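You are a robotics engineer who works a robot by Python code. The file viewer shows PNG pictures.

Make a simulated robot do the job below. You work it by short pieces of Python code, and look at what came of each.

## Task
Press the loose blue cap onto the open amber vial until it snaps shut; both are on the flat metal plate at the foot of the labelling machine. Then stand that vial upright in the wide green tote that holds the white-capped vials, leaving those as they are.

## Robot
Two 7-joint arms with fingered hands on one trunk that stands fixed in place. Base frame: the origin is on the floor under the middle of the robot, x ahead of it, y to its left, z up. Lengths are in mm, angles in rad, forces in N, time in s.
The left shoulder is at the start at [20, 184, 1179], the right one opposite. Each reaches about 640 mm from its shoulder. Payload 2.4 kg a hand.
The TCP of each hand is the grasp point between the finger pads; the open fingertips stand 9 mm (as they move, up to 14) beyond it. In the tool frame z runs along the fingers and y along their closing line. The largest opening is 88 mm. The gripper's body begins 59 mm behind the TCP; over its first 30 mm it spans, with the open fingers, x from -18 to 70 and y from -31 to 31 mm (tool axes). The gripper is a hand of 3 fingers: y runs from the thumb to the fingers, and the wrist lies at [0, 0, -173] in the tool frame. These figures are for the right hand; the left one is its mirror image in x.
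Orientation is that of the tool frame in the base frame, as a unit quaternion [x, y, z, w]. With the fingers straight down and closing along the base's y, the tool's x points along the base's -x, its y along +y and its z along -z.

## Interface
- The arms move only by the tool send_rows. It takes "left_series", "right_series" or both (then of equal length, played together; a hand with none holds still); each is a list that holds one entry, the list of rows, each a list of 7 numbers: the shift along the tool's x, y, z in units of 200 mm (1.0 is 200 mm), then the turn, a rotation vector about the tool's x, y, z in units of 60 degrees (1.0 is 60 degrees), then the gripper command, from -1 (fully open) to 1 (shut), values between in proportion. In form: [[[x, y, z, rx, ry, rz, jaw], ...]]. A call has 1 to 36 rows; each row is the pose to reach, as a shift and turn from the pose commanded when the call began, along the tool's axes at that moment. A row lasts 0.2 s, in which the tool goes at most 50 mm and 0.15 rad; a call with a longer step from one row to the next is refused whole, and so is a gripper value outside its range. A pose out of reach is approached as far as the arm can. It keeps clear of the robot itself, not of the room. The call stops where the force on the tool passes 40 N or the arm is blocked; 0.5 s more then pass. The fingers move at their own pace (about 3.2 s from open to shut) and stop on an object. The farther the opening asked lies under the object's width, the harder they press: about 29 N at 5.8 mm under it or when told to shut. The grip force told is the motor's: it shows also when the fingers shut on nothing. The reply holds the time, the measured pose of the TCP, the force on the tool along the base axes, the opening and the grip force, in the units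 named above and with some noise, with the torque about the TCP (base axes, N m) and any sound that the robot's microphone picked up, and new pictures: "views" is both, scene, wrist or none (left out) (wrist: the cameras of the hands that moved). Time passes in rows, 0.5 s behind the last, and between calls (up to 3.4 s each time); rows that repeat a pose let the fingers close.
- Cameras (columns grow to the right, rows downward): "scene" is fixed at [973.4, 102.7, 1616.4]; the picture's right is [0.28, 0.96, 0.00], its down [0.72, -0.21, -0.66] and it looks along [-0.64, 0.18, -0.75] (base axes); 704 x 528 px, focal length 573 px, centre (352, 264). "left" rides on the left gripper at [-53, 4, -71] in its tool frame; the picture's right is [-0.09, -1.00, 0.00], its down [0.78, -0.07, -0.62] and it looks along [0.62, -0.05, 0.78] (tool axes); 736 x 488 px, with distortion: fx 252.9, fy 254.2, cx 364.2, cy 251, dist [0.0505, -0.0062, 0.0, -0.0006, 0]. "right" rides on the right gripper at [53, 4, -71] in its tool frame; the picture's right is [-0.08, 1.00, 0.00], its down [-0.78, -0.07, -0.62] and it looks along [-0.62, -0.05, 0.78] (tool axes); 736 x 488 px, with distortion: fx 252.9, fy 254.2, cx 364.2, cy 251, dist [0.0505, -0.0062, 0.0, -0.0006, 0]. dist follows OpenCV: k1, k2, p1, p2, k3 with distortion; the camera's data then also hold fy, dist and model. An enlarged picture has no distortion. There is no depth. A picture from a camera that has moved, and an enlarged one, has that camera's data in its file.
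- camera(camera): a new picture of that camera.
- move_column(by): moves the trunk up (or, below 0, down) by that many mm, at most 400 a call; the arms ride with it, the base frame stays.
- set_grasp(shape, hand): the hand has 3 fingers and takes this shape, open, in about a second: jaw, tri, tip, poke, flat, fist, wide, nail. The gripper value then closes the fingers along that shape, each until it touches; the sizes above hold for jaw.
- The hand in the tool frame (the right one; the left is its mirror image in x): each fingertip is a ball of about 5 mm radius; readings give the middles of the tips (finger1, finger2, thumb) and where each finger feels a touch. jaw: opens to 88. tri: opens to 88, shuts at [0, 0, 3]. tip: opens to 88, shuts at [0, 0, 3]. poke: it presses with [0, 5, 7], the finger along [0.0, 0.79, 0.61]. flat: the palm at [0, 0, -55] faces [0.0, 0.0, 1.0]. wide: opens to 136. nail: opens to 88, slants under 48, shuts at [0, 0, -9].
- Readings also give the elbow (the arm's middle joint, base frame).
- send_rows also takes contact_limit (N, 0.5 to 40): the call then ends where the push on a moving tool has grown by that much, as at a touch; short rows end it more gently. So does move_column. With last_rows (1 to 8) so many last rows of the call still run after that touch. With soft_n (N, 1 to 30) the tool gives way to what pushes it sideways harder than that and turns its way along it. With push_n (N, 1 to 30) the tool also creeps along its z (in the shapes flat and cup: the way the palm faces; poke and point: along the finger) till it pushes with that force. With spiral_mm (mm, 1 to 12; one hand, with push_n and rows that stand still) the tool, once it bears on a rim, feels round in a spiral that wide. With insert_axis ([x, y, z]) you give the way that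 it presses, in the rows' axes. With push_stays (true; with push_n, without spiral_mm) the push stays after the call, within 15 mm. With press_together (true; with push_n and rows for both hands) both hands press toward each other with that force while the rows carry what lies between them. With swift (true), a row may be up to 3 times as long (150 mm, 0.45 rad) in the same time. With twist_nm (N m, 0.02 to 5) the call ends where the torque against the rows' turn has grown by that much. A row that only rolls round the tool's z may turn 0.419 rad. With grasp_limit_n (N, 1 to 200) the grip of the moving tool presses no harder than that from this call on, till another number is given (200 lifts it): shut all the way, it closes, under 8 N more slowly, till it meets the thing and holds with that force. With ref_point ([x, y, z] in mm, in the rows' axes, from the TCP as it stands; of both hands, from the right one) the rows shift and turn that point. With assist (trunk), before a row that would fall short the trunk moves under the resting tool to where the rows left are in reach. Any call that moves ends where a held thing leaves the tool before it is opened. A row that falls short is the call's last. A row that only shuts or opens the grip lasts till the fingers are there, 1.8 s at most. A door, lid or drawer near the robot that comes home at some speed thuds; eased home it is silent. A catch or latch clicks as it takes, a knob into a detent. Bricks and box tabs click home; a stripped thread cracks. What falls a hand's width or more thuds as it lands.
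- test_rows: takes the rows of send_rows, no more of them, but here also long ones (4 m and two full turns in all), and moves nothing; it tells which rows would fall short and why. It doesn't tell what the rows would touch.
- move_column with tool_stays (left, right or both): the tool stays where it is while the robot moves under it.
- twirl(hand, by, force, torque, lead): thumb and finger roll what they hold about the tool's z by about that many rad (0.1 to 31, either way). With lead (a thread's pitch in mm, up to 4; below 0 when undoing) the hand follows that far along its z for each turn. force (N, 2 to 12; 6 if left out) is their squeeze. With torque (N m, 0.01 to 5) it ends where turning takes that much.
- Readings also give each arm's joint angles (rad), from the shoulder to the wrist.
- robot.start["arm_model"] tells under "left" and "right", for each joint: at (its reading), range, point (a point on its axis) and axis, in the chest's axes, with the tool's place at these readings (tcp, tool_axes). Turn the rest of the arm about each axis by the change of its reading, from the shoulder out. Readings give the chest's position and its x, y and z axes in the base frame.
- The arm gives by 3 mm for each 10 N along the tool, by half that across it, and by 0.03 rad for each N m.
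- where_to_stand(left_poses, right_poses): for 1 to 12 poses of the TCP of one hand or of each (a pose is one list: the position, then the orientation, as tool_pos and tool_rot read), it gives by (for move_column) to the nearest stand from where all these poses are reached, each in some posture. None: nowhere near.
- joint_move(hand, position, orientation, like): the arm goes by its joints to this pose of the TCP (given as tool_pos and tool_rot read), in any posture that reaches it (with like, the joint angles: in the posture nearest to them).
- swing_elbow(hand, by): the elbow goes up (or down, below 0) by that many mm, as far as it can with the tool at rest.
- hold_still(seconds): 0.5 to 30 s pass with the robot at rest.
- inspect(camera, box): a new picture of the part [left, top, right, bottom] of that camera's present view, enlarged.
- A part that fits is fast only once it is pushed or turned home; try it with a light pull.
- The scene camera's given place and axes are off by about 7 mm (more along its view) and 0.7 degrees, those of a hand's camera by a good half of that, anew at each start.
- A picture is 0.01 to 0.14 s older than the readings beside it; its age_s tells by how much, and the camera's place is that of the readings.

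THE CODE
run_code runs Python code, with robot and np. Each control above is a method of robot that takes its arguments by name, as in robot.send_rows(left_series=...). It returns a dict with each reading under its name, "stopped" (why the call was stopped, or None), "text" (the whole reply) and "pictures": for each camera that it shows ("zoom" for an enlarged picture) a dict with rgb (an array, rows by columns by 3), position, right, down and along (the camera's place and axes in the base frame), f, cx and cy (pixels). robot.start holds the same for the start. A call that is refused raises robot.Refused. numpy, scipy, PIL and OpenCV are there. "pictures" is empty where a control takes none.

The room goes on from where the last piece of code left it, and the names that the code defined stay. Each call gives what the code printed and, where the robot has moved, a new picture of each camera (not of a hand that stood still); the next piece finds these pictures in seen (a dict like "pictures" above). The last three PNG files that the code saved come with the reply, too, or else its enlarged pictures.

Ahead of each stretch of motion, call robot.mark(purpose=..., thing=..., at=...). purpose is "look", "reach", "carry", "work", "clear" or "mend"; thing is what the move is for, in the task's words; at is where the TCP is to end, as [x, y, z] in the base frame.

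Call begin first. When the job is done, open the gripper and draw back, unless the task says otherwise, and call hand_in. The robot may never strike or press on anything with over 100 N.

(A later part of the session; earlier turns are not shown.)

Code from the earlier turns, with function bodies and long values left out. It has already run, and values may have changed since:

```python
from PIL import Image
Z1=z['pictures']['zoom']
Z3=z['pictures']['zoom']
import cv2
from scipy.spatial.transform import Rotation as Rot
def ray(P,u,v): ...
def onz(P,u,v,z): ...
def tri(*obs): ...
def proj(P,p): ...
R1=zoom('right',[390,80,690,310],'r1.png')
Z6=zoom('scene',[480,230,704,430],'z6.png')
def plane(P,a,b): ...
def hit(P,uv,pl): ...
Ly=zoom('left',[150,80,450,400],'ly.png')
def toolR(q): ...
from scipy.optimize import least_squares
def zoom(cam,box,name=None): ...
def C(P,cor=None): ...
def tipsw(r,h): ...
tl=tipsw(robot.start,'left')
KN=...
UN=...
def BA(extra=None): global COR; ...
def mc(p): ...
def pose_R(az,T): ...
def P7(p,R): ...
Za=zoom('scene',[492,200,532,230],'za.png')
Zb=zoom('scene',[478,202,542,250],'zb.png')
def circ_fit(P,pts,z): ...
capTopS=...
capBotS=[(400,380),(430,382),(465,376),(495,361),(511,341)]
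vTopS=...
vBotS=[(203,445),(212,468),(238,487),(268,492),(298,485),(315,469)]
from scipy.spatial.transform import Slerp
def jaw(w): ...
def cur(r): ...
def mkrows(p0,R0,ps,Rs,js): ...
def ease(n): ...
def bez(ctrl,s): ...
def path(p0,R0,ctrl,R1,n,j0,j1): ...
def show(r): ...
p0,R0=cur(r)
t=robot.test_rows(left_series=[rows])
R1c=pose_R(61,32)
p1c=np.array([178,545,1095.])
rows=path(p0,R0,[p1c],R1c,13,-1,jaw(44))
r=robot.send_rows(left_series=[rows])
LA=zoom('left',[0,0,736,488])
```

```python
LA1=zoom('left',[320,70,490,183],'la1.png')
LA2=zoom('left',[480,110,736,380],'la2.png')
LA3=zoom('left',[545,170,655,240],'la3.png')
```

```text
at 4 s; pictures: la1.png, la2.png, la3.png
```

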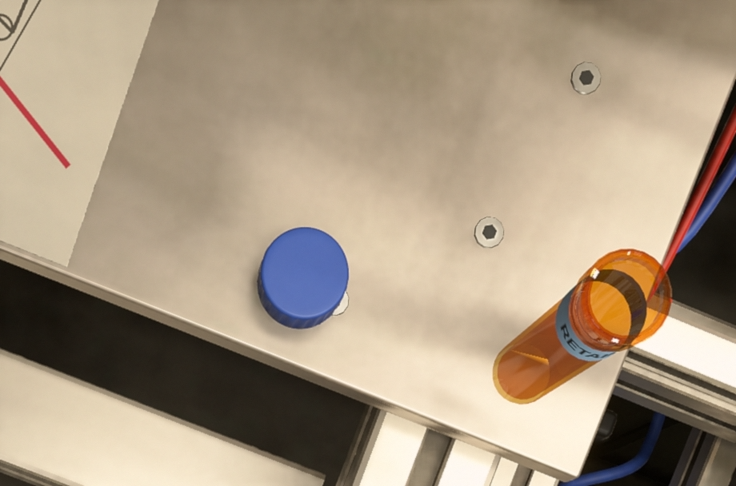

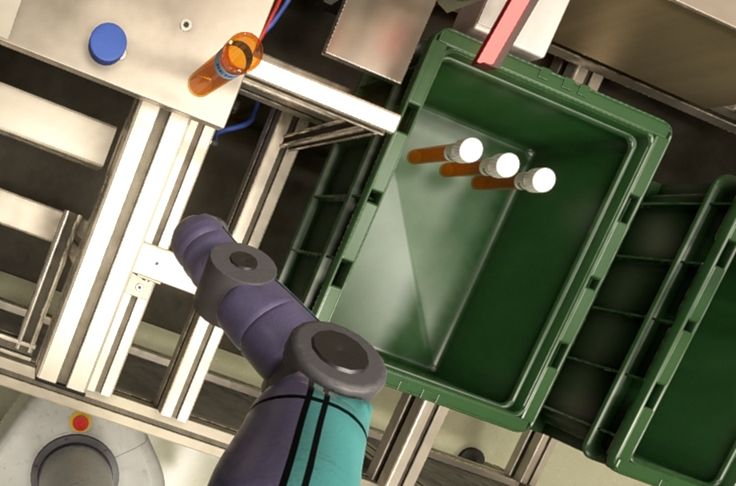

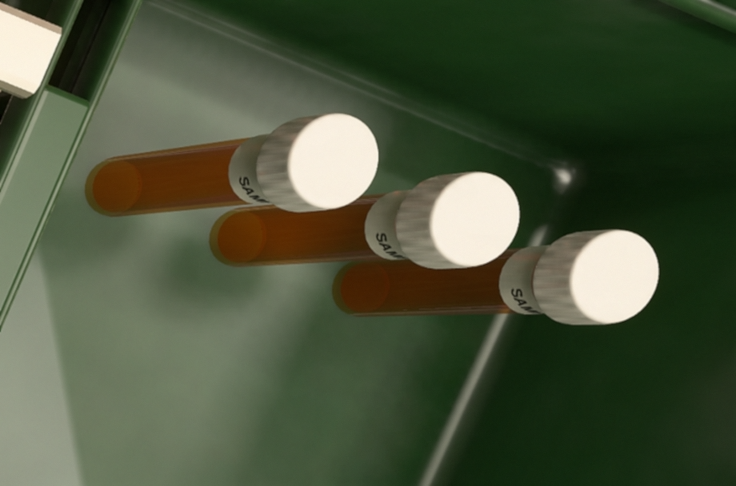

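```python
UN.update({'s1':[(LA1,489,232),(Z1,424,393)],'s2':[(LA1,586,77),(Z1,615,496)],'red':[(LA1,68,166),(Z1,468,63)],'pap2':[(LA1,68,266),(Z1,361,49)],
'w1':[(LA3,333,161),(Z3,484,379)],'w2':[(LA3,475,220),(Z3,459,439)]})
UN['cap3'].append((LA3,614,277))
BA()
def T2(*ob): 
    p,e=tri(*[(C(P),u,v) for P,u,v in ob]);return p.round(1),mc(p).round(),e
print('cap top',T2((LA1,305,273),(Za,420,236)))
print('vial top',T2((LA1,626,297),(Za,331,217)))
print('vial bot',T2((LA1,524,374),(Zb,261,448)))
print('w3 base',T2((LA3,362,287),(R1,282,340)),'w2 base',T2((LA3,238,237),(R1,317,315)),'w1',T2((LA3,114,186),(R1,354,290)))
print('pink end',T2((LA2,487,64),(Z6,215,424)))
print('side plate',T2((LA,627,92),(Z1,480,405)),T2((LA,540,20),(Z1,657,15)))
print('B',T2((LA2,441,31),(Z3,660,278)),'D',T2((LA2,668,126),(R1,302,460)),'C',T2((LA2,525,428),(Z3,18,382)))
for uv in [(228,182),(582,360),(97,395)]: p=onz(C(Z3),*uv,578);print('floor corner',p,mc(p))
```

```text
{'scene': array([-0.006, -0.001, -0.005,  0.14 ,  6.8  ,  4.341]), 'left': array([ 0.001, -0.001, -0.002, -2.357,  1.359, -4.974]), 'right': array([-0.003, -0.009, -0.01 , -5.586, -1.574,  6.656])} cost 15.468801042994922
A (array([374.752, 280.772, 689.243]), [0.8, 0.8])
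screw (array([284.367, 410.936, 566.112]), [0.3, 0.3])
cap3 (array([728.704, 325.85 , 652.81 ]), [0.8, 1.0, 0.3])
slot (array([509.294, 405.956, 689.138]), [1.0, 1.0])
pc (array([516.865, 567.408, 690.896]), [0.2, 0.2])
paper (array([ 64.922, 817.778, 812.195]), [0.5, 0.5])
C (array([582.665,  72.521, 684.892]), [0.0, 0.0])
s1 (array([337.218, 630.97 , 811.515]), [0.0, 0.0])
s2 (array([385.416, 662.273, 811.559]), [0.2, 0.2])
red (array([219.984, 704.961, 812.515]), [0.1, 0.1])
pap2 (array([206.608, 676.945, 813.297]), [0.0, 0.0])
w1 (array([658.528, 396.651, 652.496]), [0.3, 0.3])
w2 (array([693.433, 361.804, 653.167]), [0.4, 0.4])
cap top (array([273.3, 641.3, 823. ]), array([111.,  24., 823.]), [0.0, 0.0])
vial top (array([329.5, 585.2, 892. ]), array([ 31.,  24., 892.]), [0.3, 0.3])
vial bot (array([330. , 584.7, 812.1]), array([ 31.,  24., 812.]), [0.2, 0.2])
w3 base (array([732. , 326.3, 569.7]), array([-436.,  126.,  570.]), [2.5, 2.5]) w2 base (array([695.4, 362. , 569.7]), array([-385.,  126.,  570.]), [1.8, 1.8]) w1 (array([660.6, 397.5, 569.7]), array([-335.,  126.,  570.]), [1.8, 1.8])
pink end (array([602.2, 496.2, 759.4]), array([-224.,  154.,  759.]), [0.6, 0.6])
side plate (array([451.2, 553.7, 945.3]), array([-77.,  88., 945.]), [0.9, 0.9]) (array([371.1, 632.5, 975. ]), array([ 35.,  87., 975.]), [0.5, 0.5])
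B (array([636.1, 539. , 689.8]), array([-218.,  209.,  690.]), [0.2, 0.2]) D (array([846.4, 335.7, 683.5]), array([-510.,  214.,  684.]), [0.9, 0.9]) C (array([582.7,  72.5, 685. ]), array([-511., -159.,  685.]), [0.0, 0.0])
floor corner [412.84  275.376 578.   ] [-246.934 -135.64   578.   ]
floor corner [640.611 499.755 578.   ] [-249.001  184.081  578.   ]
floor corner [563.92  126.024 578.   ] [-459.37  -134.198  578.   ]
at 4 s; pictures: none, as the robot has not moved
```

```python
r=robot.move_column(by=-200);show(r);rB=r
p0,R0=cur(r)
for T in [20,22,24,25,26,27,28,30]:
    rows=path(p0,R0,[[273.3,641.3,821]],pose_R(61,T),6,0,0)
    t=robot.test_rows(left_series=[rows]);print(T,t['text'])
LB=zoom('left',[0,0,736,488])
print(proj(C(LB),[[273.3,641.3,823],[329.6,585,892]]))
```

```text
time: 7.0
left_tool_pos: [180.9, 546.5, 895.2]
left_tool_rot: [-0.487, 0.829, 0.14, 0.239]
left_force: [0.2, -0.2, 1.2]
left_wrist_torque: [-0.01, 0.01, 0.03]
left_gripper_width: 43.3
left_finger_force: 0.1
left_shape: tip
left_fingertips: [[-7.9, 27.8, 2.9], [8.5, 27.3, 3.2], [0.0, -27.9, 2.1]]
left_joint angles: [2.306, 0.248, -1.449, 1.895, 1.525, -0.822, 0.34]
left_elbow: [187.5, 268.0, 1126.1]
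trunk travel left (down, up): [-192.0, 638.0]
chest position: [0.3, 0.1, 978.7]
20 every row is in reach
left fingertips at the last pose, as now bent (base frame): [[252.0, 662.0, 821.0], [245.0, 649.0, 816.0], [297.0, 629.0, 818.0]]
22 every row is in reach
left fingertips at the last pose, as now bent (base frame): [[252.0, 662.0, 821.0], [245.0, 649.0, 815.0], [297.0, 629.0, 818.0]]
24 every row is in reach
left fingertips at the last pose, as now bent (base frame): [[252.0, 662.0, 822.0], [245.0, 649.0, 815.0], [297.0, 629.0, 818.0]]
25 every row is in reach
left fingertips at the last pose, as now bent (base frame): [[252.0, 662.0, 822.0], [245.0, 649.0, 815.0], [297.0, 629.0, 818.0]]
26 every row is in reach
left fingertips at the last pose, as now bent (base frame): [[252.0, 662.0, 822.0], [245.0, 649.0, 815.0], [297.0, 629.0, 818.0]]
27 every row is in reach
left fingertips at the last pose, as now bent (base frame): [[252.0, 662.0, 822.0], [245.0, 650.0, 815.0], [297.0, 629.0, 818.0]]
28 every row is in reach
left fingertips at the last pose, as now bent (base frame): [[252.0, 662.0, 822.0], [245.0, 650.0, 815.0], [297.0, 629.0, 818.0]]
30 every row is in reach
left fingertips at the last pose, as now bent (base frame): [[252.0, 662.0, 823.0], [245.0, 650.0, 815.0], [297.0, 629.0, 819.0]]
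[[439.7    18.179]
 [714.087 -40.016]]
at 7 s; pictures: scene, right, left, 051_zoom.png
```

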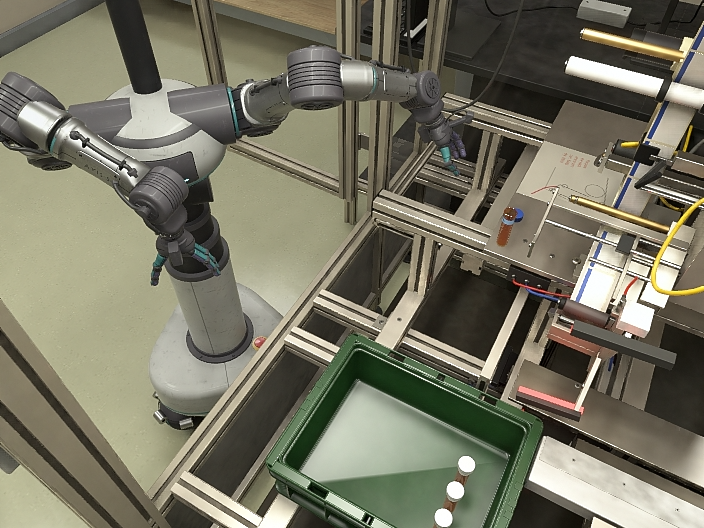

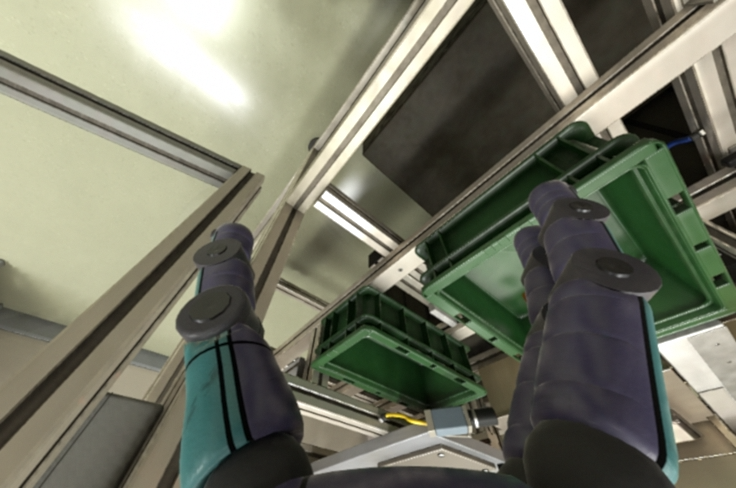

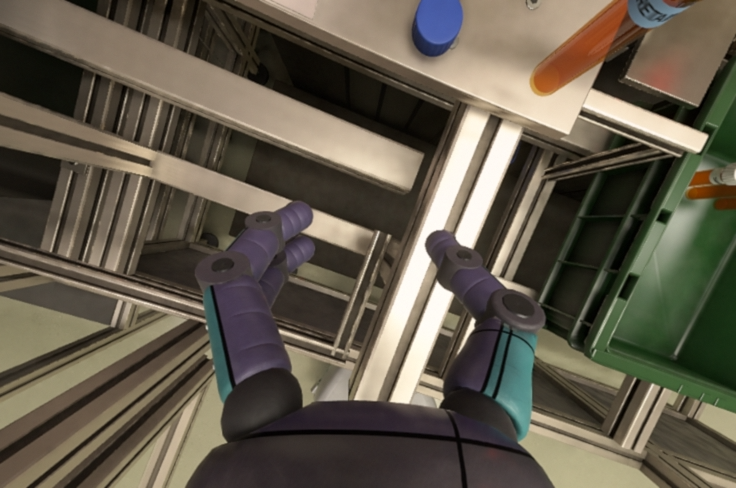

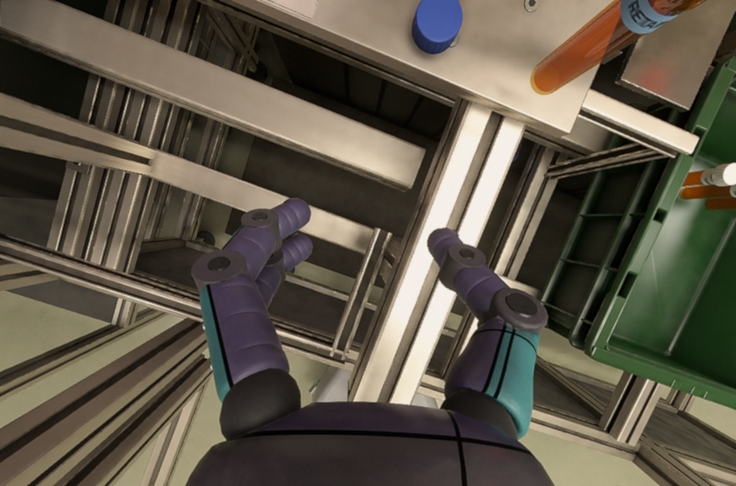

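```python
def GR(az,T=25,roll=2):
    u=np.array([np.cos(np.radians(az)),np.sin(np.radians(az)),0])
    return Rot.from_rotvec(u*np.radians(roll)).as_matrix()@pose_R(az,T)
Rg=GR(61)
gpt=np.array([0,0.7,3.])
pg=np.array([273.3,641.3,820])-Rg@gpt
print(pg,pg+np.array([[-8,18.3,3],[8,18.3,3],[0,-19.3,2.3]])@Rg.T)
p0,R0=cur(rB)
pre=pg+[0,0,17]
rows=path(p0,R0,[pre+[-12,-12,42],pre],Rg,11,jaw(44),jaw(44))
r=robot.send_rows(left_series=[rows]);show(r);rC=r
SC=zoom('scene',[480,180,550,250],'sc.png')
LC=zoom('left',[280,150,460,290],'lc.png')
print(proj(C(LC),[[273.3,641.3,823],[329.6,585,892]]))
print(proj(C(LC),tipsw(r,'left')),proj(C(SC),tipsw(r,'left')))
```

```text
[273.38  639.806 822.693] [[261.534 656.112 823.993]
 [254.298 643.543 817.235]
 [290.658 631.34  819.936]]
time: 9.6
left_tool_pos: [271.6, 640.7, 840.1]
left_tool_rot: [-0.494, 0.842, 0.127, 0.176]
left_force: [0.6, -0.3, 0.3]
left_wrist_torque: [0.02, -0.01, 0.0]
left_gripper_width: 43.3
left_finger_force: 0.0
left_shape: tip
left_fingertips: [[-7.9, 27.8, 2.9], [8.5, 27.3, 3.2], [0.0, -27.9, 2.1]]
left_joint angles: [1.838, 0.717, -1.309, 0.737, 1.229, -1.012, 1.194]
left_elbow: [179.3, 360.5, 1016.9]
left joints allow a turn about the tool's z of: [4.363, -1.745]
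trunk travel left (down, up): [-192.0, 638.0]
chest position: [0.3, 0.2, 978.7]
[[ 385.731  275.372]
 [1755.899  955.695]]
[[115.385 212.03 ]
 [131.505 337.864]
 [631.111 316.821]] [[408.662 128.3  ]
 [345.809 140.703]
 [367.793 280.72 ]]
at 10 s; pictures: scene, left, sc.png, lc.png
```

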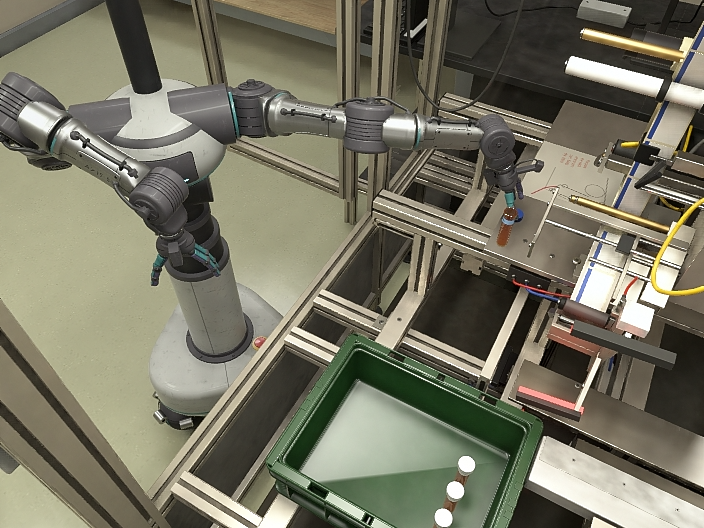

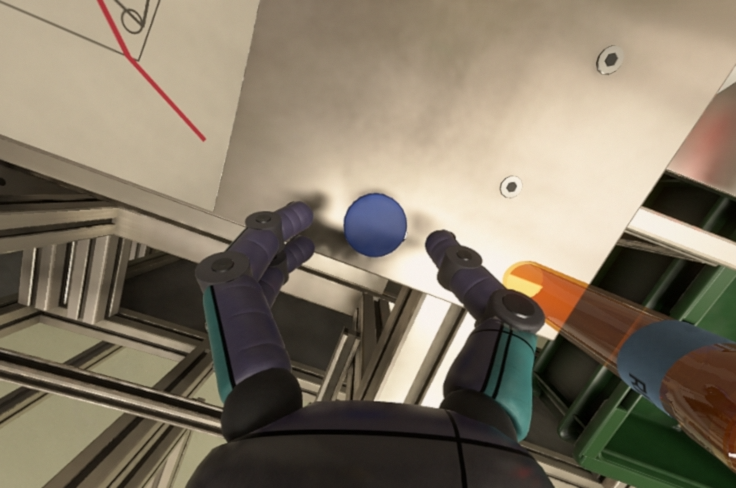

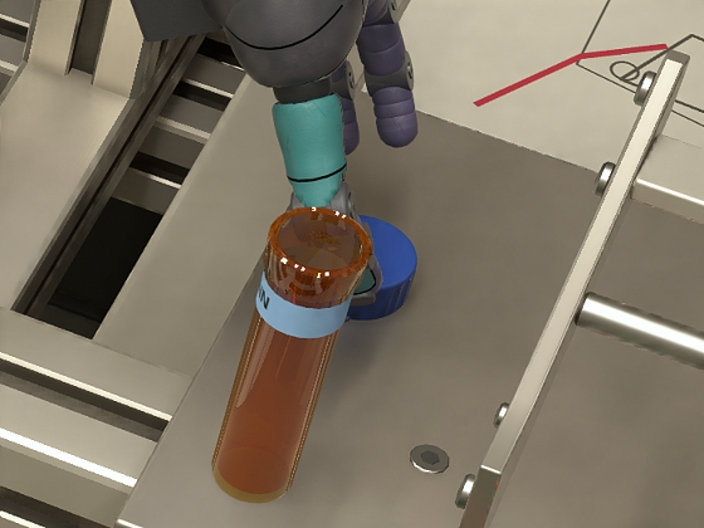

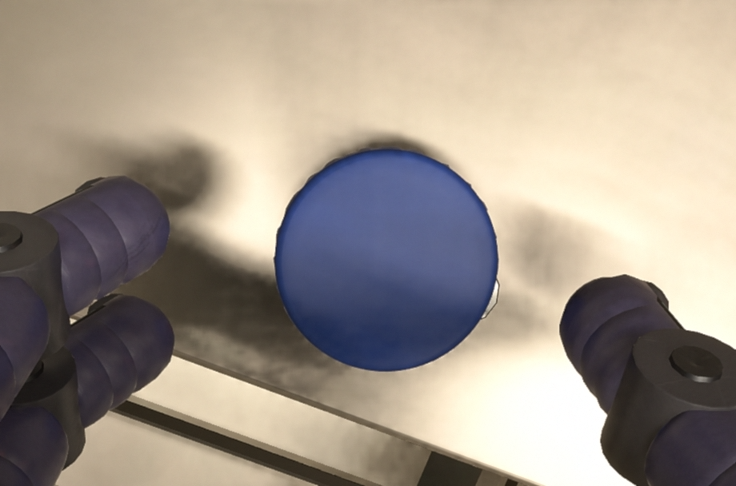

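```python
LC1=zoom('left',[470,30,660,220],'lc1.png')
LC2=zoom('left',[160,110,330,280],'lc2.png')
LC3=zoom('left',[480,240,600,320],'lc3.png')
def bluefit(P,z,thr=25):
    im=P['rgb'].astype(int);m=((im[...,2]-im[...,0]>thr)&(im[...,2]-im[...,1]>thr*0.6)&(im[...,1]>=im[...,0]+2)).astype(np.uint8)
    m=cv2.morphologyEx(m,cv2.MORPH_OPEN,np.ones((3,3)))
    cs,_=cv2.findContours(m,cv2.RETR_EXTERNAL,cv2.CHAIN_APPROX_NONE);c=max(cs,key=cv2.contourArea)[:,0]
    return c,circ_fit(C(P),c[::5],z)
c,f=bluefit(LC,823);print(f,cv2.fitEllipse(c),LC['f'],LC['position'],LC1['position'],LC2['position'],LC3['position'])
```

```text
(array([273.953, 642.766,  13.712]), np.float64(0.045061682677344374)) ((385.9542541503906, 259.5287780761719), (218.78623962402344, 221.40414428710938), 50.15555191040039) 888.2 [278.4 656.9 928. ] [278.4 656.9 928. ] [278.4 656.9 928. ] [278.4 656.9 928. ]
at 10 s; pictures: lc1.png, lc2.png, lc3.png
```

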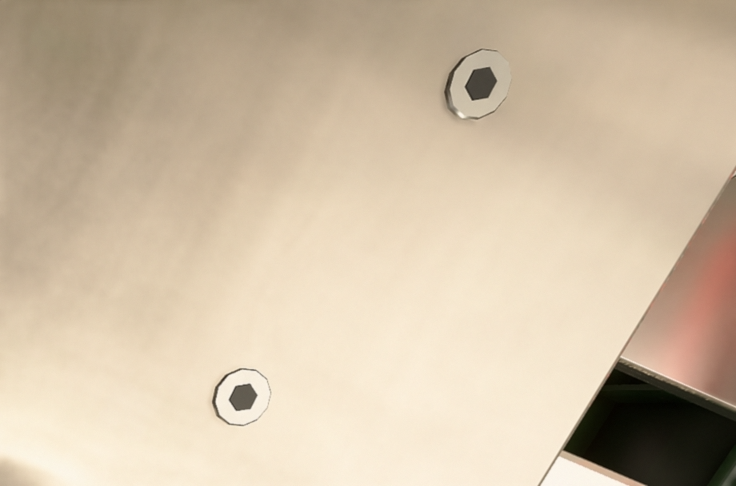

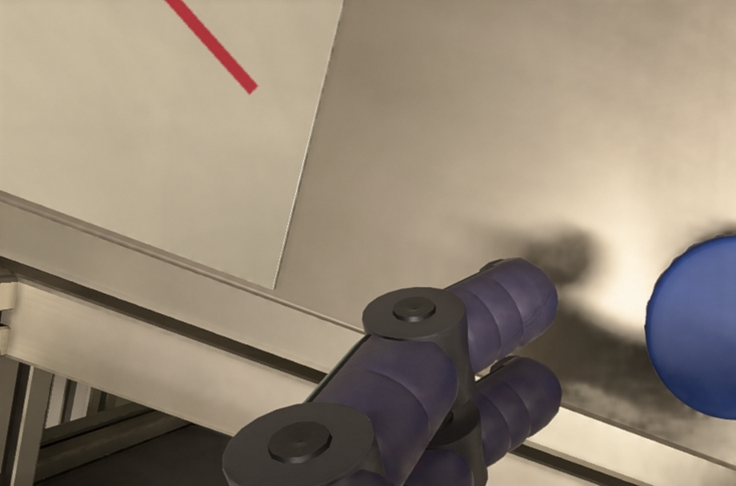

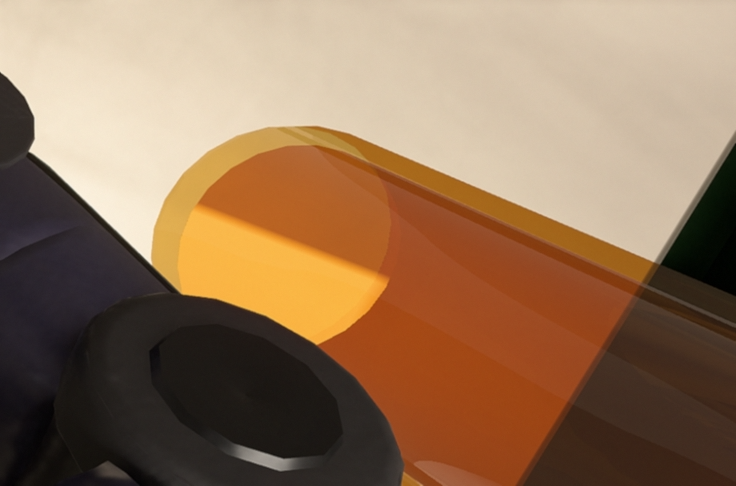

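```python
UN['s1'].append((LC1,243,397));UN['s2'].append((LC1,481,83));UN['red'].append((LC2,254,91));UN['pap2'].append((LC2,274,289))
UN['captop']=[(LA1,305,273),(Za,420,236),(LC,386,259.5)]
tC=tipsw(rC,'left')
KN+=[(LC,(120,225),tC[0],0.5),(LC,(132,337),tC[1],0.5),(LC,(613,327),tC[2],0.5),(SC,(398,130),tC[0],1.0),(Ly,(262,200),tl[0],0.7),(Ly,(667,257),tl[2],0.7)]
BA()
print(proj(C(LC),tC),proj(C(SC),tC))
for z in [821,822,823,824]: print(z,bluefit(LC,z)[1])
for k in ['s1','s2','red','pap2','captop']:
    print(k,tri(*[(C(P),u,v) for P,u,v in UN[k] if P['cam']=='left']))
```

```text
{'scene': array([-0.011,  0.001, -0.008, -0.536,  2.832,  0.758]), 'left': array([ 0.003, -0.001, -0.005, -1.57 ,  0.597, -7.398]), 'right': array([-0.006, -0.007, -0.01 , -5.332, -0.535,  6.505])} cost 26.689536595174754
A (array([376.925, 282.493, 688.74 ]), [0.8, 0.8])
screw (array([286.431, 413.447, 564.546]), [0.4, 0.4])
cap3 (array([732.078, 328.194, 653.577]), [0.9, 1.1, 0.3])
slot (array([511.685, 408.213, 689.393]), [1.0, 1.0])
pc (array([519.056, 570.255, 691.389]), [0.3, 0.3])
paper (array([ 66.964, 818.744, 813.358]), [0.7, 0.7])
C (array([585.758,  73.74 , 684.9  ]), [0.0, 0.0])
s1 (array([339.044, 632.896, 812.995]), [0.3, 0.1, 0.3])
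s2 (array([387.192, 664.287, 813.39 ]), [0.3, 0.1, 0.3])
red (array([221.168, 707.139, 813.082]), [0.1, 0.1, 0.1])
pap2 (array([207.797, 679.286, 813.398]), [0.1, 0.4, 0.4])
w1 (array([661.622, 399.094, 653.46 ]), [0.2, 0.2])
w2 (array([696.661, 364.225, 654.126]), [0.4, 0.4])
captop (array([274.982, 643.479, 823.659]), [0.2, 0.5, 0.7])
[[114.229 224.157]
 [129.758 345.952]
 [617.232 326.831]] [[399.417 129.107]
 [336.759 141.143]
 [357.951 281.39 ]]
821 (array([275.211, 643.285,  14.226]), np.float64(0.04665338941670076))
822 (array([275.231, 643.418,  14.102]), np.float64(0.046245382862313604))
823 (array([275.251, 643.552,  13.977]), np.float64(0.04583737630792293))
824 (array([275.27 , 643.685,  13.853]), np.float64(0.045429369753544904))
s1 (array([339.052, 632.936, 813.03 ]), [0.3, 0.3])
s2 (array([386.387, 664.065, 814.459]), [0.2, 0.2])
red (array([221.149, 707.266, 812.718]), [0.0, 0.0])
pap2 (array([207.816, 679.532, 812.688]), [0.2, 0.2])
captop (array([275.409, 643.722, 821.688]), [0.0, 0.0])
at 10 s; pictures: none, as the robot has not moved
```

```python
p0,R0=cur(rC);print(np.degrees(Rot.from_matrix(Rg@R0.T).as_rotvec()))
pg=np.array([275.2,643.4,820.7])-Rg@gpt
d=pg-p0;print(pg,d)
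fz=[0.1,0.3,0.55,0.75,0.87,0.94,1.0,1.0];fx=[0.2,0.55,0.85,1,1,1,1,1]
ps=[p0+np.array([d[0]*b,d[1]*b,d[2]*c]) for b,c in zip(fx,fz)]
Rs=Slerp([0,1],Rot.from_matrix([R0,Rg]))(fx).as_matrix()
r=robot.send_rows(left_series=[mkrows(p0,R0,ps,Rs,[jaw(w) for w in [44,44,40,40,36,36,36,36]])],contact_limit=3);show(r);rD=r
print(tipsw(r,'left'))
SD=zoom('scene',[492,195,537,232],'sd.png')
LD=zoom('left',[280,160,460,300],'ld.png')
for z in [822,823,824]: print(z,bluefit(LD,z)[1])
p,R=cur(r);print(p+R@gpt)
```

```text
[-0.115 -0.269 -0.309]
[275.28  641.906 823.393] [  3.68    1.206 -16.707]
time: 12.0
left_tool_pos: [276.0, 641.1, 823.5]
left_tool_rot: [-0.49, 0.844, 0.123, 0.18]
left_force: [0.7, 0.7, 1.8]
left_wrist_torque: [0.03, 0.03, -0.01]
left_gripper_width: 36.9
left_finger_force: 0.0
left_shape: tip
left_fingertips: [[-8.4, 23.8, 2.9], [8.2, 23.6, 3.0], [1.1, -24.2, 2.5]]
left_touch: [-, [11.6, 24.8, 9.5], -]
left_joint angles: [1.782, 0.74, -1.257, 0.695, 1.239, -0.984, 1.206]
left_elbow: [176.7, 363.5, 1002.8]
left joints allow a turn about the tool's z of: [4.363, -1.745]
trunk travel left (down, up): [-192.0, 638.0]
chest position: [0.3, -0.0, 978.7]
stopped in row 8 (left hand): the force on the tool changed by as much as was asked; the commanded pose now lies on the row's line, as far along as the tool got
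[[259.613 660.44  825.184]
 [252.253 647.385 818.042]
 [297.046 629.352 820.015]]
822 (array([275.159, 643.357,  14.173]), np.float64(0.04738711393201664))
823 (array([275.226, 643.524,  14.026]), np.float64(0.046897744908426735))
824 (array([275.292, 643.69 ,  13.88 ]), np.float64(0.046408375884835804))
[275.94  642.595 820.807]
at 12 s; pictures: scene, left, sd.png, ld.png
```

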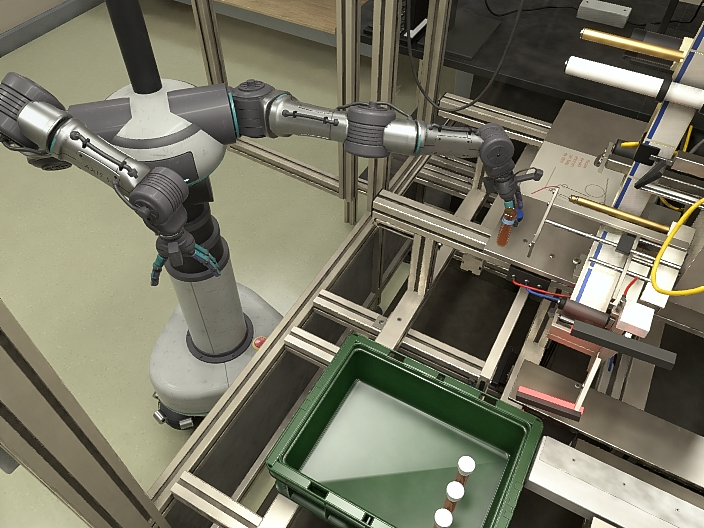

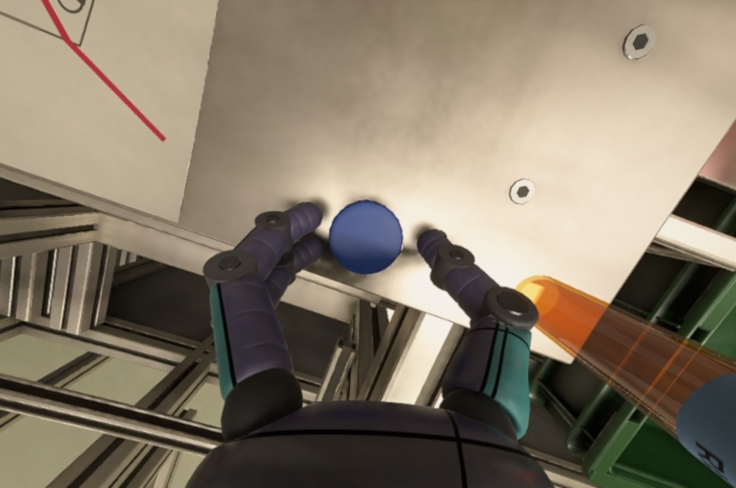

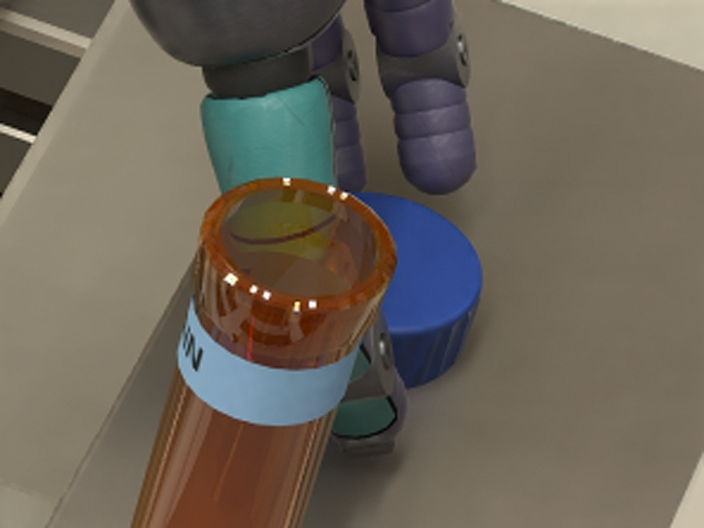

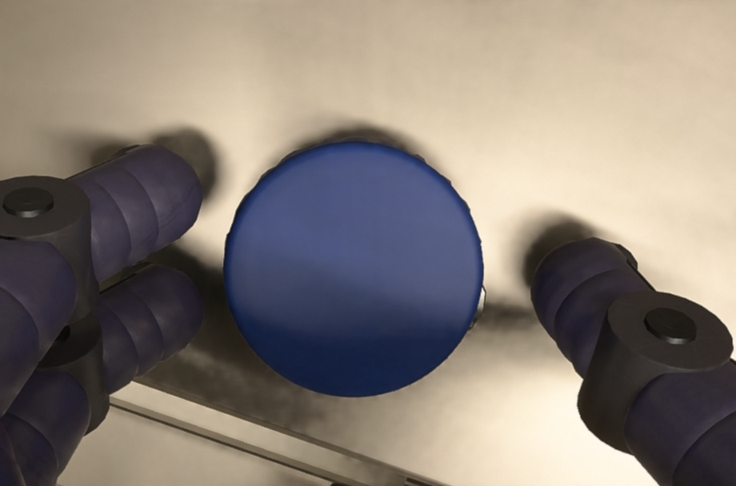

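```python
p0,R0=cur(rD)
dp=R0@np.array([0,1.0,0])+[0,0,0.3]
ps=[p0+dp]*6
r=robot.send_rows(left_series=[mkrows(p0,R0,ps,[R0]*6,[jaw(30),jaw(24),1,1,1,1])],grasp_limit_n=18);show(r);rE=r
print(tipsw(r,'left'))
SE=zoom('scene',[492,195,537,232],'se.png')
LE=zoom('left',[280,160,460,300],'le.png')
for z in [822,823,824]: print(z,bluefit(LE,z)[1])
p,R=cur(r);print(p+R@gpt)
```

```text
time: 13.6
left_tool_pos: [274.6, 642.5, 823.9]
left_tool_rot: [-0.49, 0.844, 0.123, 0.181]
left_force: [-0.4, 0.5, 2.1]
left_mean force: [-0.13, -0.03, 1.12]
left_wrist_torque: [-0.01, 0.04, -0.03]
left_gripper_width: 23.7
left_finger_force: 12.8
left_shape: tip
left_fingertips: [[-8.2, 17.5, 3.5], [8.1, 16.8, 3.1], [0.1, -15.8, 1.4]]
left_touch: [[-6.3, 14.4, 3.8], [6.3, 14.2, 4.6], [-0.1, -13.7, 2.3]]
left_joint angles: [1.785, 0.74, -1.257, 0.7, 1.239, -0.983, 1.199]
left_elbow: [178.3, 360.4, 1005.5]
left joints allow a turn about the tool's z of: [4.363, -1.745]
trunk travel left (down, up): [-192.0, 638.0]
chest position: [0.3, 0.1, 978.7]
[[263.725 658.832 824.757]
 [256.853 645.583 818.155]
 [288.581 635.223 822.114]]
822 (array([274.933, 643.694,  13.712]), np.float64(0.6100267594984548))
823 (array([274.999, 643.863,  13.568]), np.float64(0.6036478498968381))
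824 (array([275.064, 644.033,  13.425]), np.float64(0.5972689402952196))
[274.545 643.997 821.208]
at 14 s; pictures: scene, left, se.png, le.png
```

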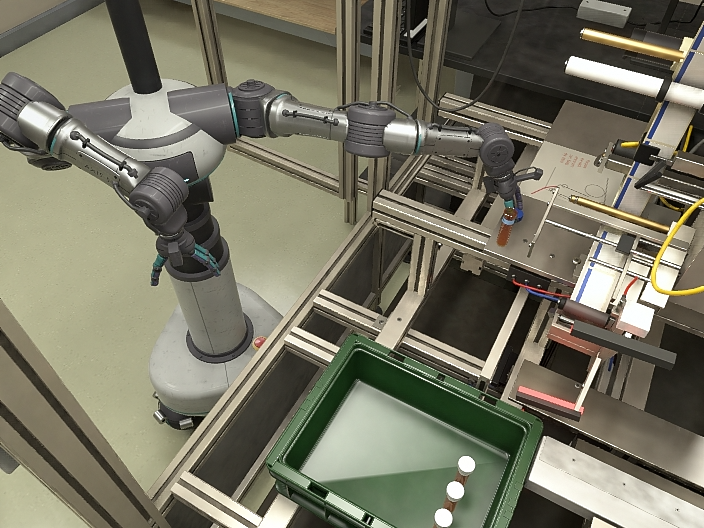

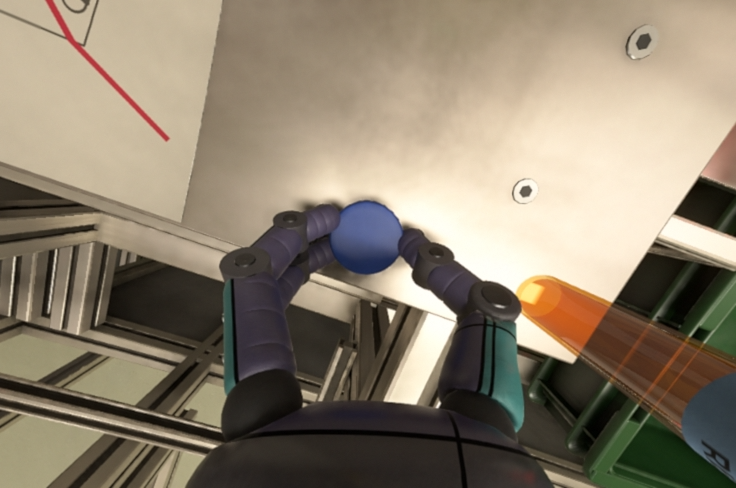

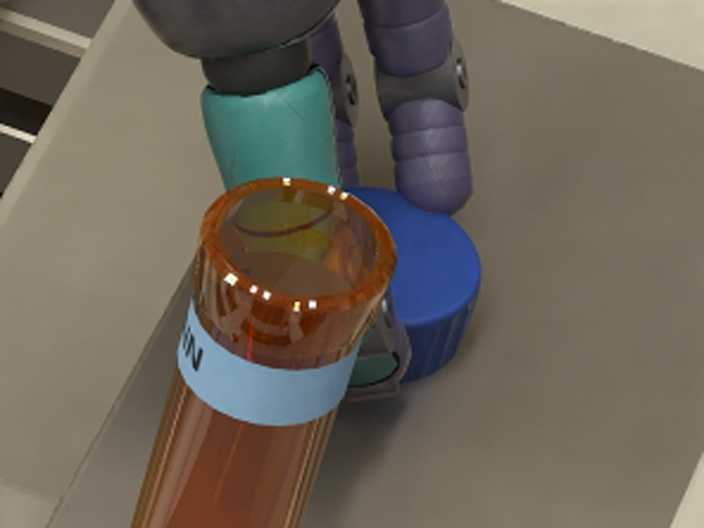

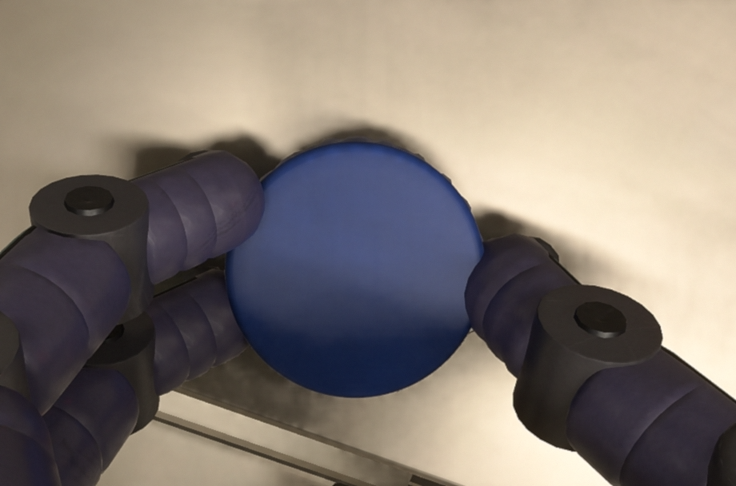

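```python
robot.mark(purpose='carry',thing='blue cap',at=[331,586,905])
p0,R0=cur(rE)
ps=[p0+[0,0,h] for h in [1,3,6,8]]
r=robot.send_rows(left_series=[mkrows(p0,R0,ps,[R0]*4,[1]*4)]);show(r);rF=r
print(tipsw(r,'left'))
SF=zoom('scene',[492,195,537,232],'sf.png')
LF=zoom('left',[280,160,460,300],'lf.png')
```

```text
time: 14.7
left_tool_pos: [275.3, 642.2, 831.1]
left_tool_rot: [-0.491, 0.844, 0.123, 0.18]
left_force: [-0.2, 0.1, -0.3]
left_wrist_torque: [0.0, -0.04, 0.03]
left_gripper_width: 22.1
left_finger_force: 12.6
left_shape: tip
left_fingertips: [[-7.8, 15.0, 2.6], [8.1, 16.8, 3.1], [0.4, -15.4, 1.9]]
left_touch: [[-5.2, 15.0, 8.2], [5.5, 14.6, 3.4], [-0.3, -12.0, 1.5]]
left_joint angles: [1.81, 0.735, -1.272, 0.705, 1.229, -0.995, 1.201]
left_elbow: [177.3, 363.6, 1009.9]
left joints allow a turn about the tool's z of: [4.363, -1.745]
trunk travel left (down, up): [-192.0, 638.0]
chest position: [0.4, 0.1, 978.7]
[[266.229 656.633 832.518]
 [257.539 645.241 825.376]
 [288.899 635.1   828.736]]
at 15 s; pictures: scene, left, sf.png, lf.png
```

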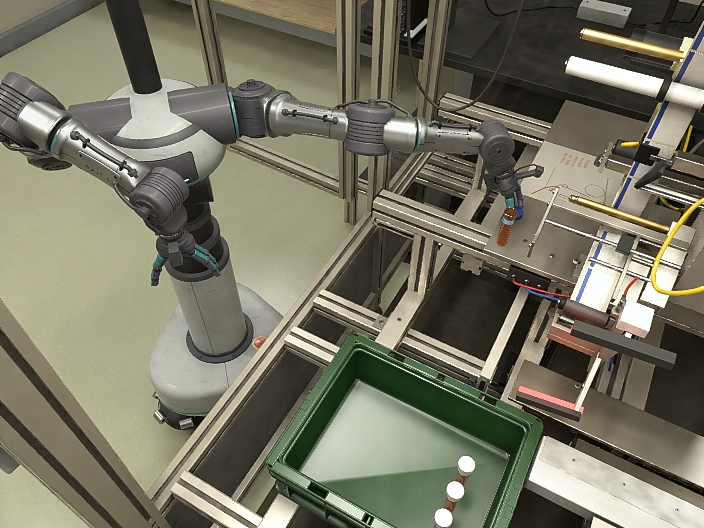

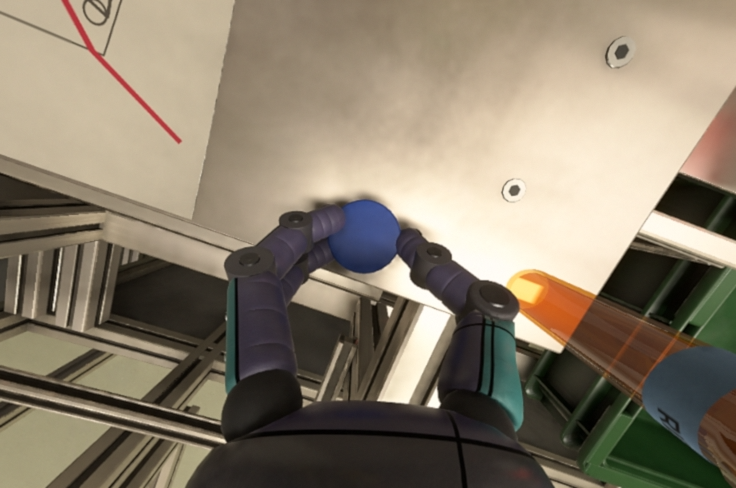

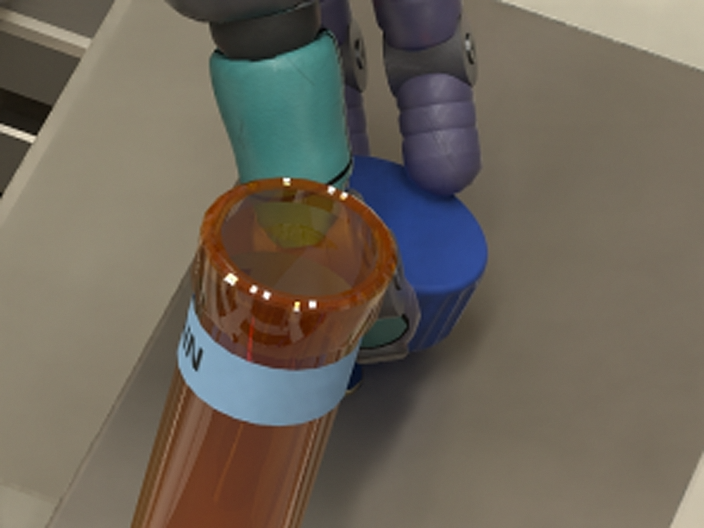

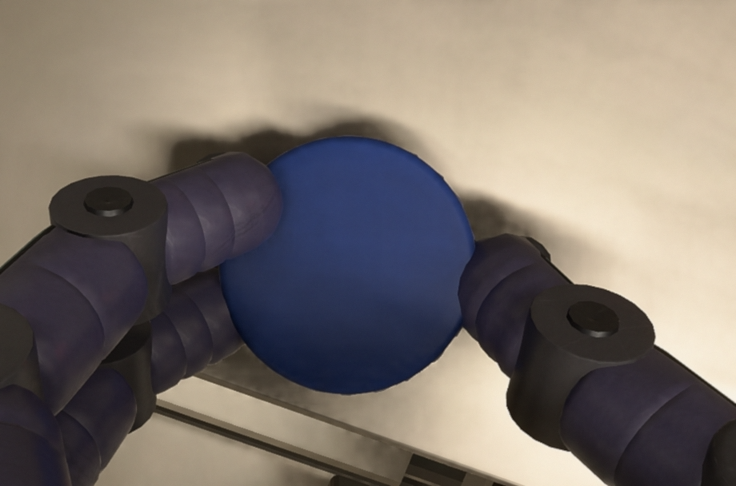

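```python
SF2=zoom('scene',[503,198,531,228],'sf2.png')
LF2=zoom('left',[315,190,415,282],'lf2.png')
from scipy.ndimage import map_coordinates
def cyl_pts(c,nv,rad,h=0,N=180):
    nv=nv/np.linalg.norm(nv);e1=np.cross(nv,[0,1,0]);e1/=np.linalg.norm(e1);e2=np.cross(nv,e1);t=np.linspace(0,2*np.pi,N,endpoint=False)
    return c-h*nv+rad*(np.cos(t)[:,None]*e1+np.sin(t)[:,None]*e2)
def overlay(P,curves,name):
    im=P['rgb'].copy()
    for q in curves:
        for u,v in proj(C(P),q):
            if 0<=u<im.shape[1]-1 and 0<=v<im.shape[0]-1: im[int(round(v)),int(round(u))]=(255,255,0)
    Image.fromarray(im).save(name)
```

```text
at 15 s; pictures: sf2.png, lf2.png
```

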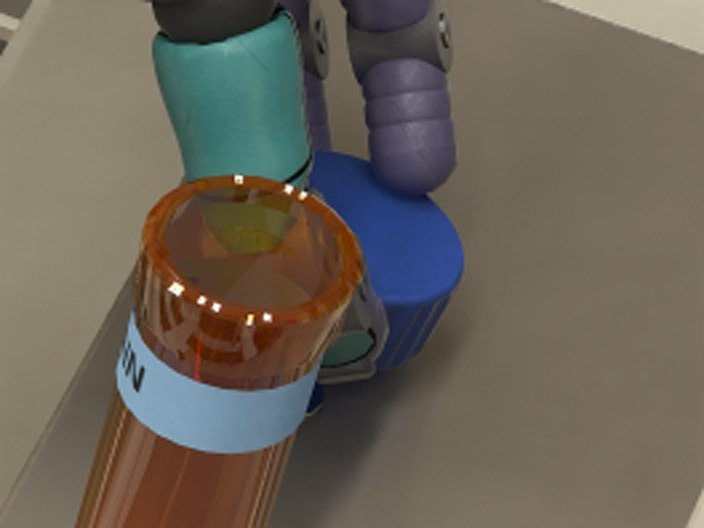

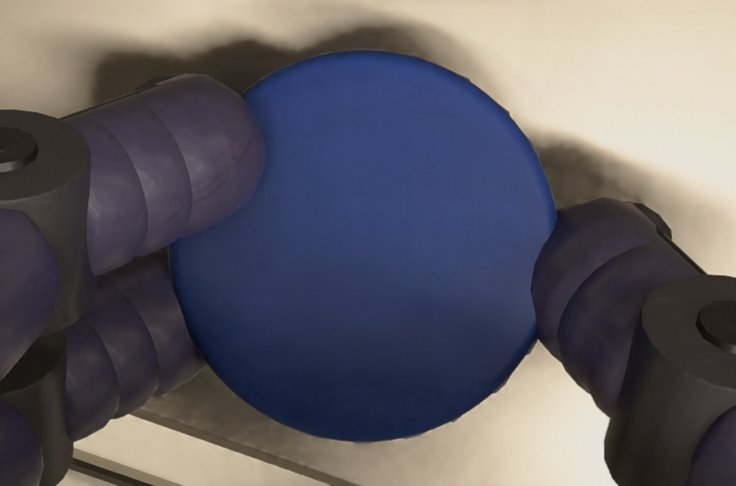

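```python
def fitcap(obs,c0,rad=14.0,obsb=(),H=11.3,free=True):
    def res(x):
        nv=np.array([x[3],x[4],1.]);nv/=np.linalg.norm(nv);out=[]
        for hh,ob in ((0,obs),(H,obsb)):
          for P,pts in ob:
            cc=x[:3]-hh*nv+(x[5:8] if P['cam']=='scene' else 0);Q=C(P)
            for u,v in pts:
                q=hit(Q,(u,v),(cc,nv));out.append((np.linalg.norm(q-cc)-rad)/(0.2 if P['cam']=='scene' else 0.1))
        return np.r_[out,x[5:8]/0.7]
    s=least_squares(res,[*c0,0,0,0,0,0]);x=s.x;nv=np.array([x[3],x[4],1.]);nv/=np.linalg.norm(nv)
    return x[:3],nv,np.degrees(np.arccos(nv[2])),x[5:8],np.std(s.fun)
sp=[(316,151),(345,155),(367,161),(432,197),(452,222),(463,255),(456,283),(432,299),(405,303),(385,302)]
lp=[(243,93),(300,60),(365,50),(430,63),(490,98),(535,152),(555,205),(535,338),(490,392),(430,429),(360,441),(290,426),(230,388),(185,325),(169,255)]
fc=fitcap([(SF2,sp),(LF2,lp)],[275,643,830]);print(fc)
overlay(SF2,[cyl_pts(fc[0]+fc[3],fc[1],14),cyl_pts(fc[0]+fc[3],fc[1],14,11.3)],'o.png')
r=robot.hold_still(seconds=2);show(r)
SF3=zoom('scene',[503,198,531,228],'sf3.png')
LF3=zoom('left',[315,190,415,282],'lf3.png')
```

```text
(array([273.405, 643.897, 829.876]), array([0.001, 0.177, 0.984]), np.float64(10.212928383181696), array([ 0.289,  0.306, -0.058]), np.float64(0.5165735858116844))
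time: 16.7
left_tool_pos: [275.5, 642.2, 831.1]
left_tool_rot: [-0.49, 0.844, 0.123, 0.181]
left_force: [-0.2, -0.7, 0.6]
left_mean force: [0.02, -0.01, -0.2]
left_wrist_torque: [0.01, 0.02, 0.03]
left_gripper_width: 22.1
left_finger_force: 12.5
left_shape: tip
left_fingertips: [[-7.8, 15.0, 2.6], [8.1, 16.8, 3.1], [0.4, -15.4, 1.9]]
left_touch: [[-5.1, 15.0, 8.3], [5.8, 14.2, 3.1], [-0.3, -11.5, 2.1]]
left_joint angles: [1.81, 0.735, -1.271, 0.705, 1.229, -0.995, 1.203]
left_elbow: [177.3, 363.6, 1009.9]
trunk travel left (down, up): [-192.0, 638.0]
chest position: [0.3, 0.2, 978.7]
at 17 s; pictures: scene, o.png, sf3.png, lf3.png
```

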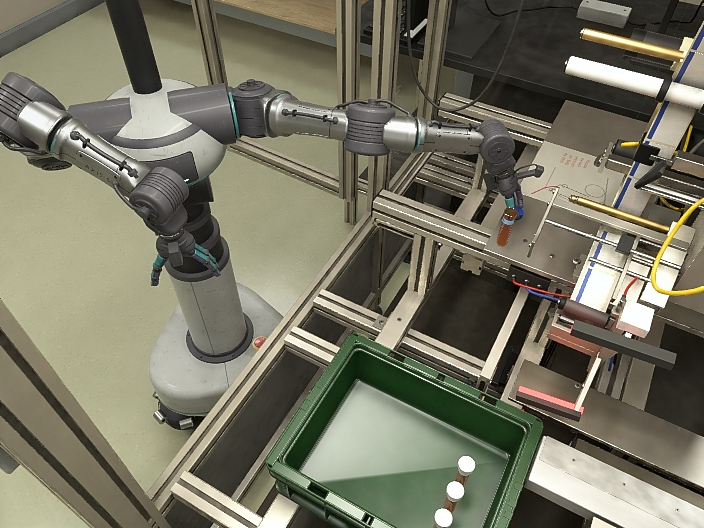

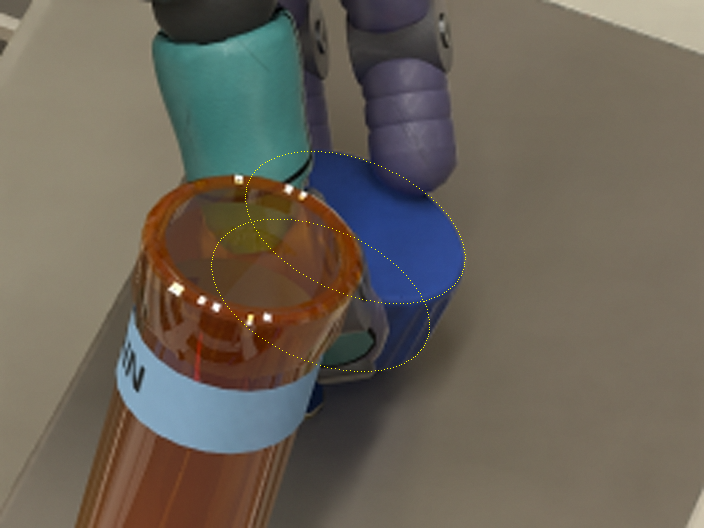

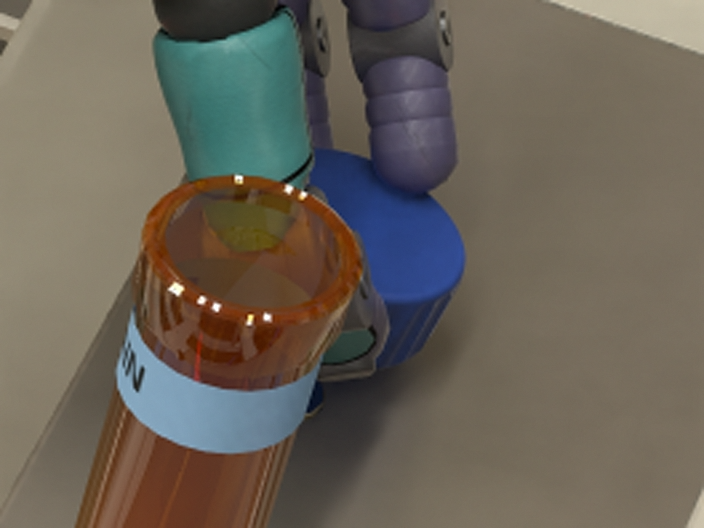

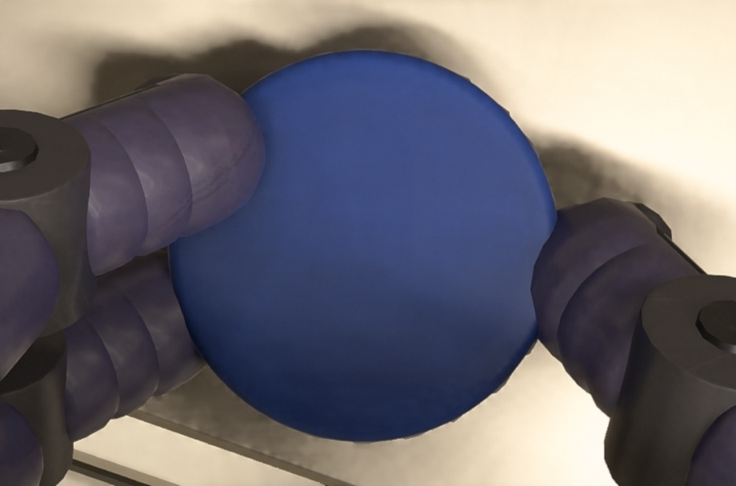

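```python
rF=r
p0,R0=cur(rF)
capT=R0.T@(fc[0]-p0);capN=R0.T@fc[1];print(capT,capN)
vt=T2((LA1,626,297),(Za,331,217));vb=T2((LA1,524,374),(Zb,261,448),(LC3,272,243));print(vt,vb)
def level(R,nT,dyaw=0):
    nw=R@nT;ax=np.cross(nw,[0,0,1]);ang=np.arcsin(np.linalg.norm(ax))
    return Rot.from_rotvec([0,0,np.radians(dyaw)]).as_matrix()@Rot.from_rotvec(ax/np.linalg.norm(ax)*ang).as_matrix()@R
Rv=level(R0,capN,-10)
vial=np.array([331.3,587.2,893.0])
pv=vial+[0,0,11.3+8]-Rv@capT
ctrl=[[p0[0],p0[1],925],[p0[0]+5,p0[1]-5,922],pv]
N=14
ps=bez([p0]+ctrl,ease(N))
for p in ps: print(p.round(1),np.linalg.norm(p[:2]-vial[:2]).round(1))
rows=path(p0,R0,ctrl,Rv,N,1,1)
print(robot.test_rows(left_series=[rows])['text'],Rv[:,2],Rv[:,1])
```

```text
[0.145 2.619 1.373] [-0.559  0.115 -0.821]
(array([331. , 586.7, 893.7]), array([ 31.,  26., 894.]), [0.2, 0.2]) (array([331.6, 586.8, 812.8]), array([ 31.,  27., 813.]), [0.5, 0.2, 0.4])
[275.5 642.2 833.3] 78.3
[275.5 642.2 839.5] 78.3
[275.6 642.1 849.1] 78.2
[275.8 641.9 861.3] 77.9
[276.4 641.3 875.5] 77.1
[277.8 639.9 890.9] 75.0
[281.8 635.9 906. ] 69.5
[290.8 627.  915.5] 56.8
[301.7 616.1 917.3] 41.4
[311.8 606.1 916.6] 27.2
[320.4 597.6 915.3] 15.1
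[327.1 590.9 914.2] 5.6
[331.5 586.5 913.5] 0.7
[333.  585.  913.2] 2.8
every row is in reach
left fingertips at the last pose, as now bent (base frame): [[327.0, 601.0, 918.0], [316.0, 592.0, 909.0], [345.0, 577.0, 911.0]] [ 0.277  0.499 -0.821] [-0.775  0.621  0.115]
at 17 s; pictures: scene
```

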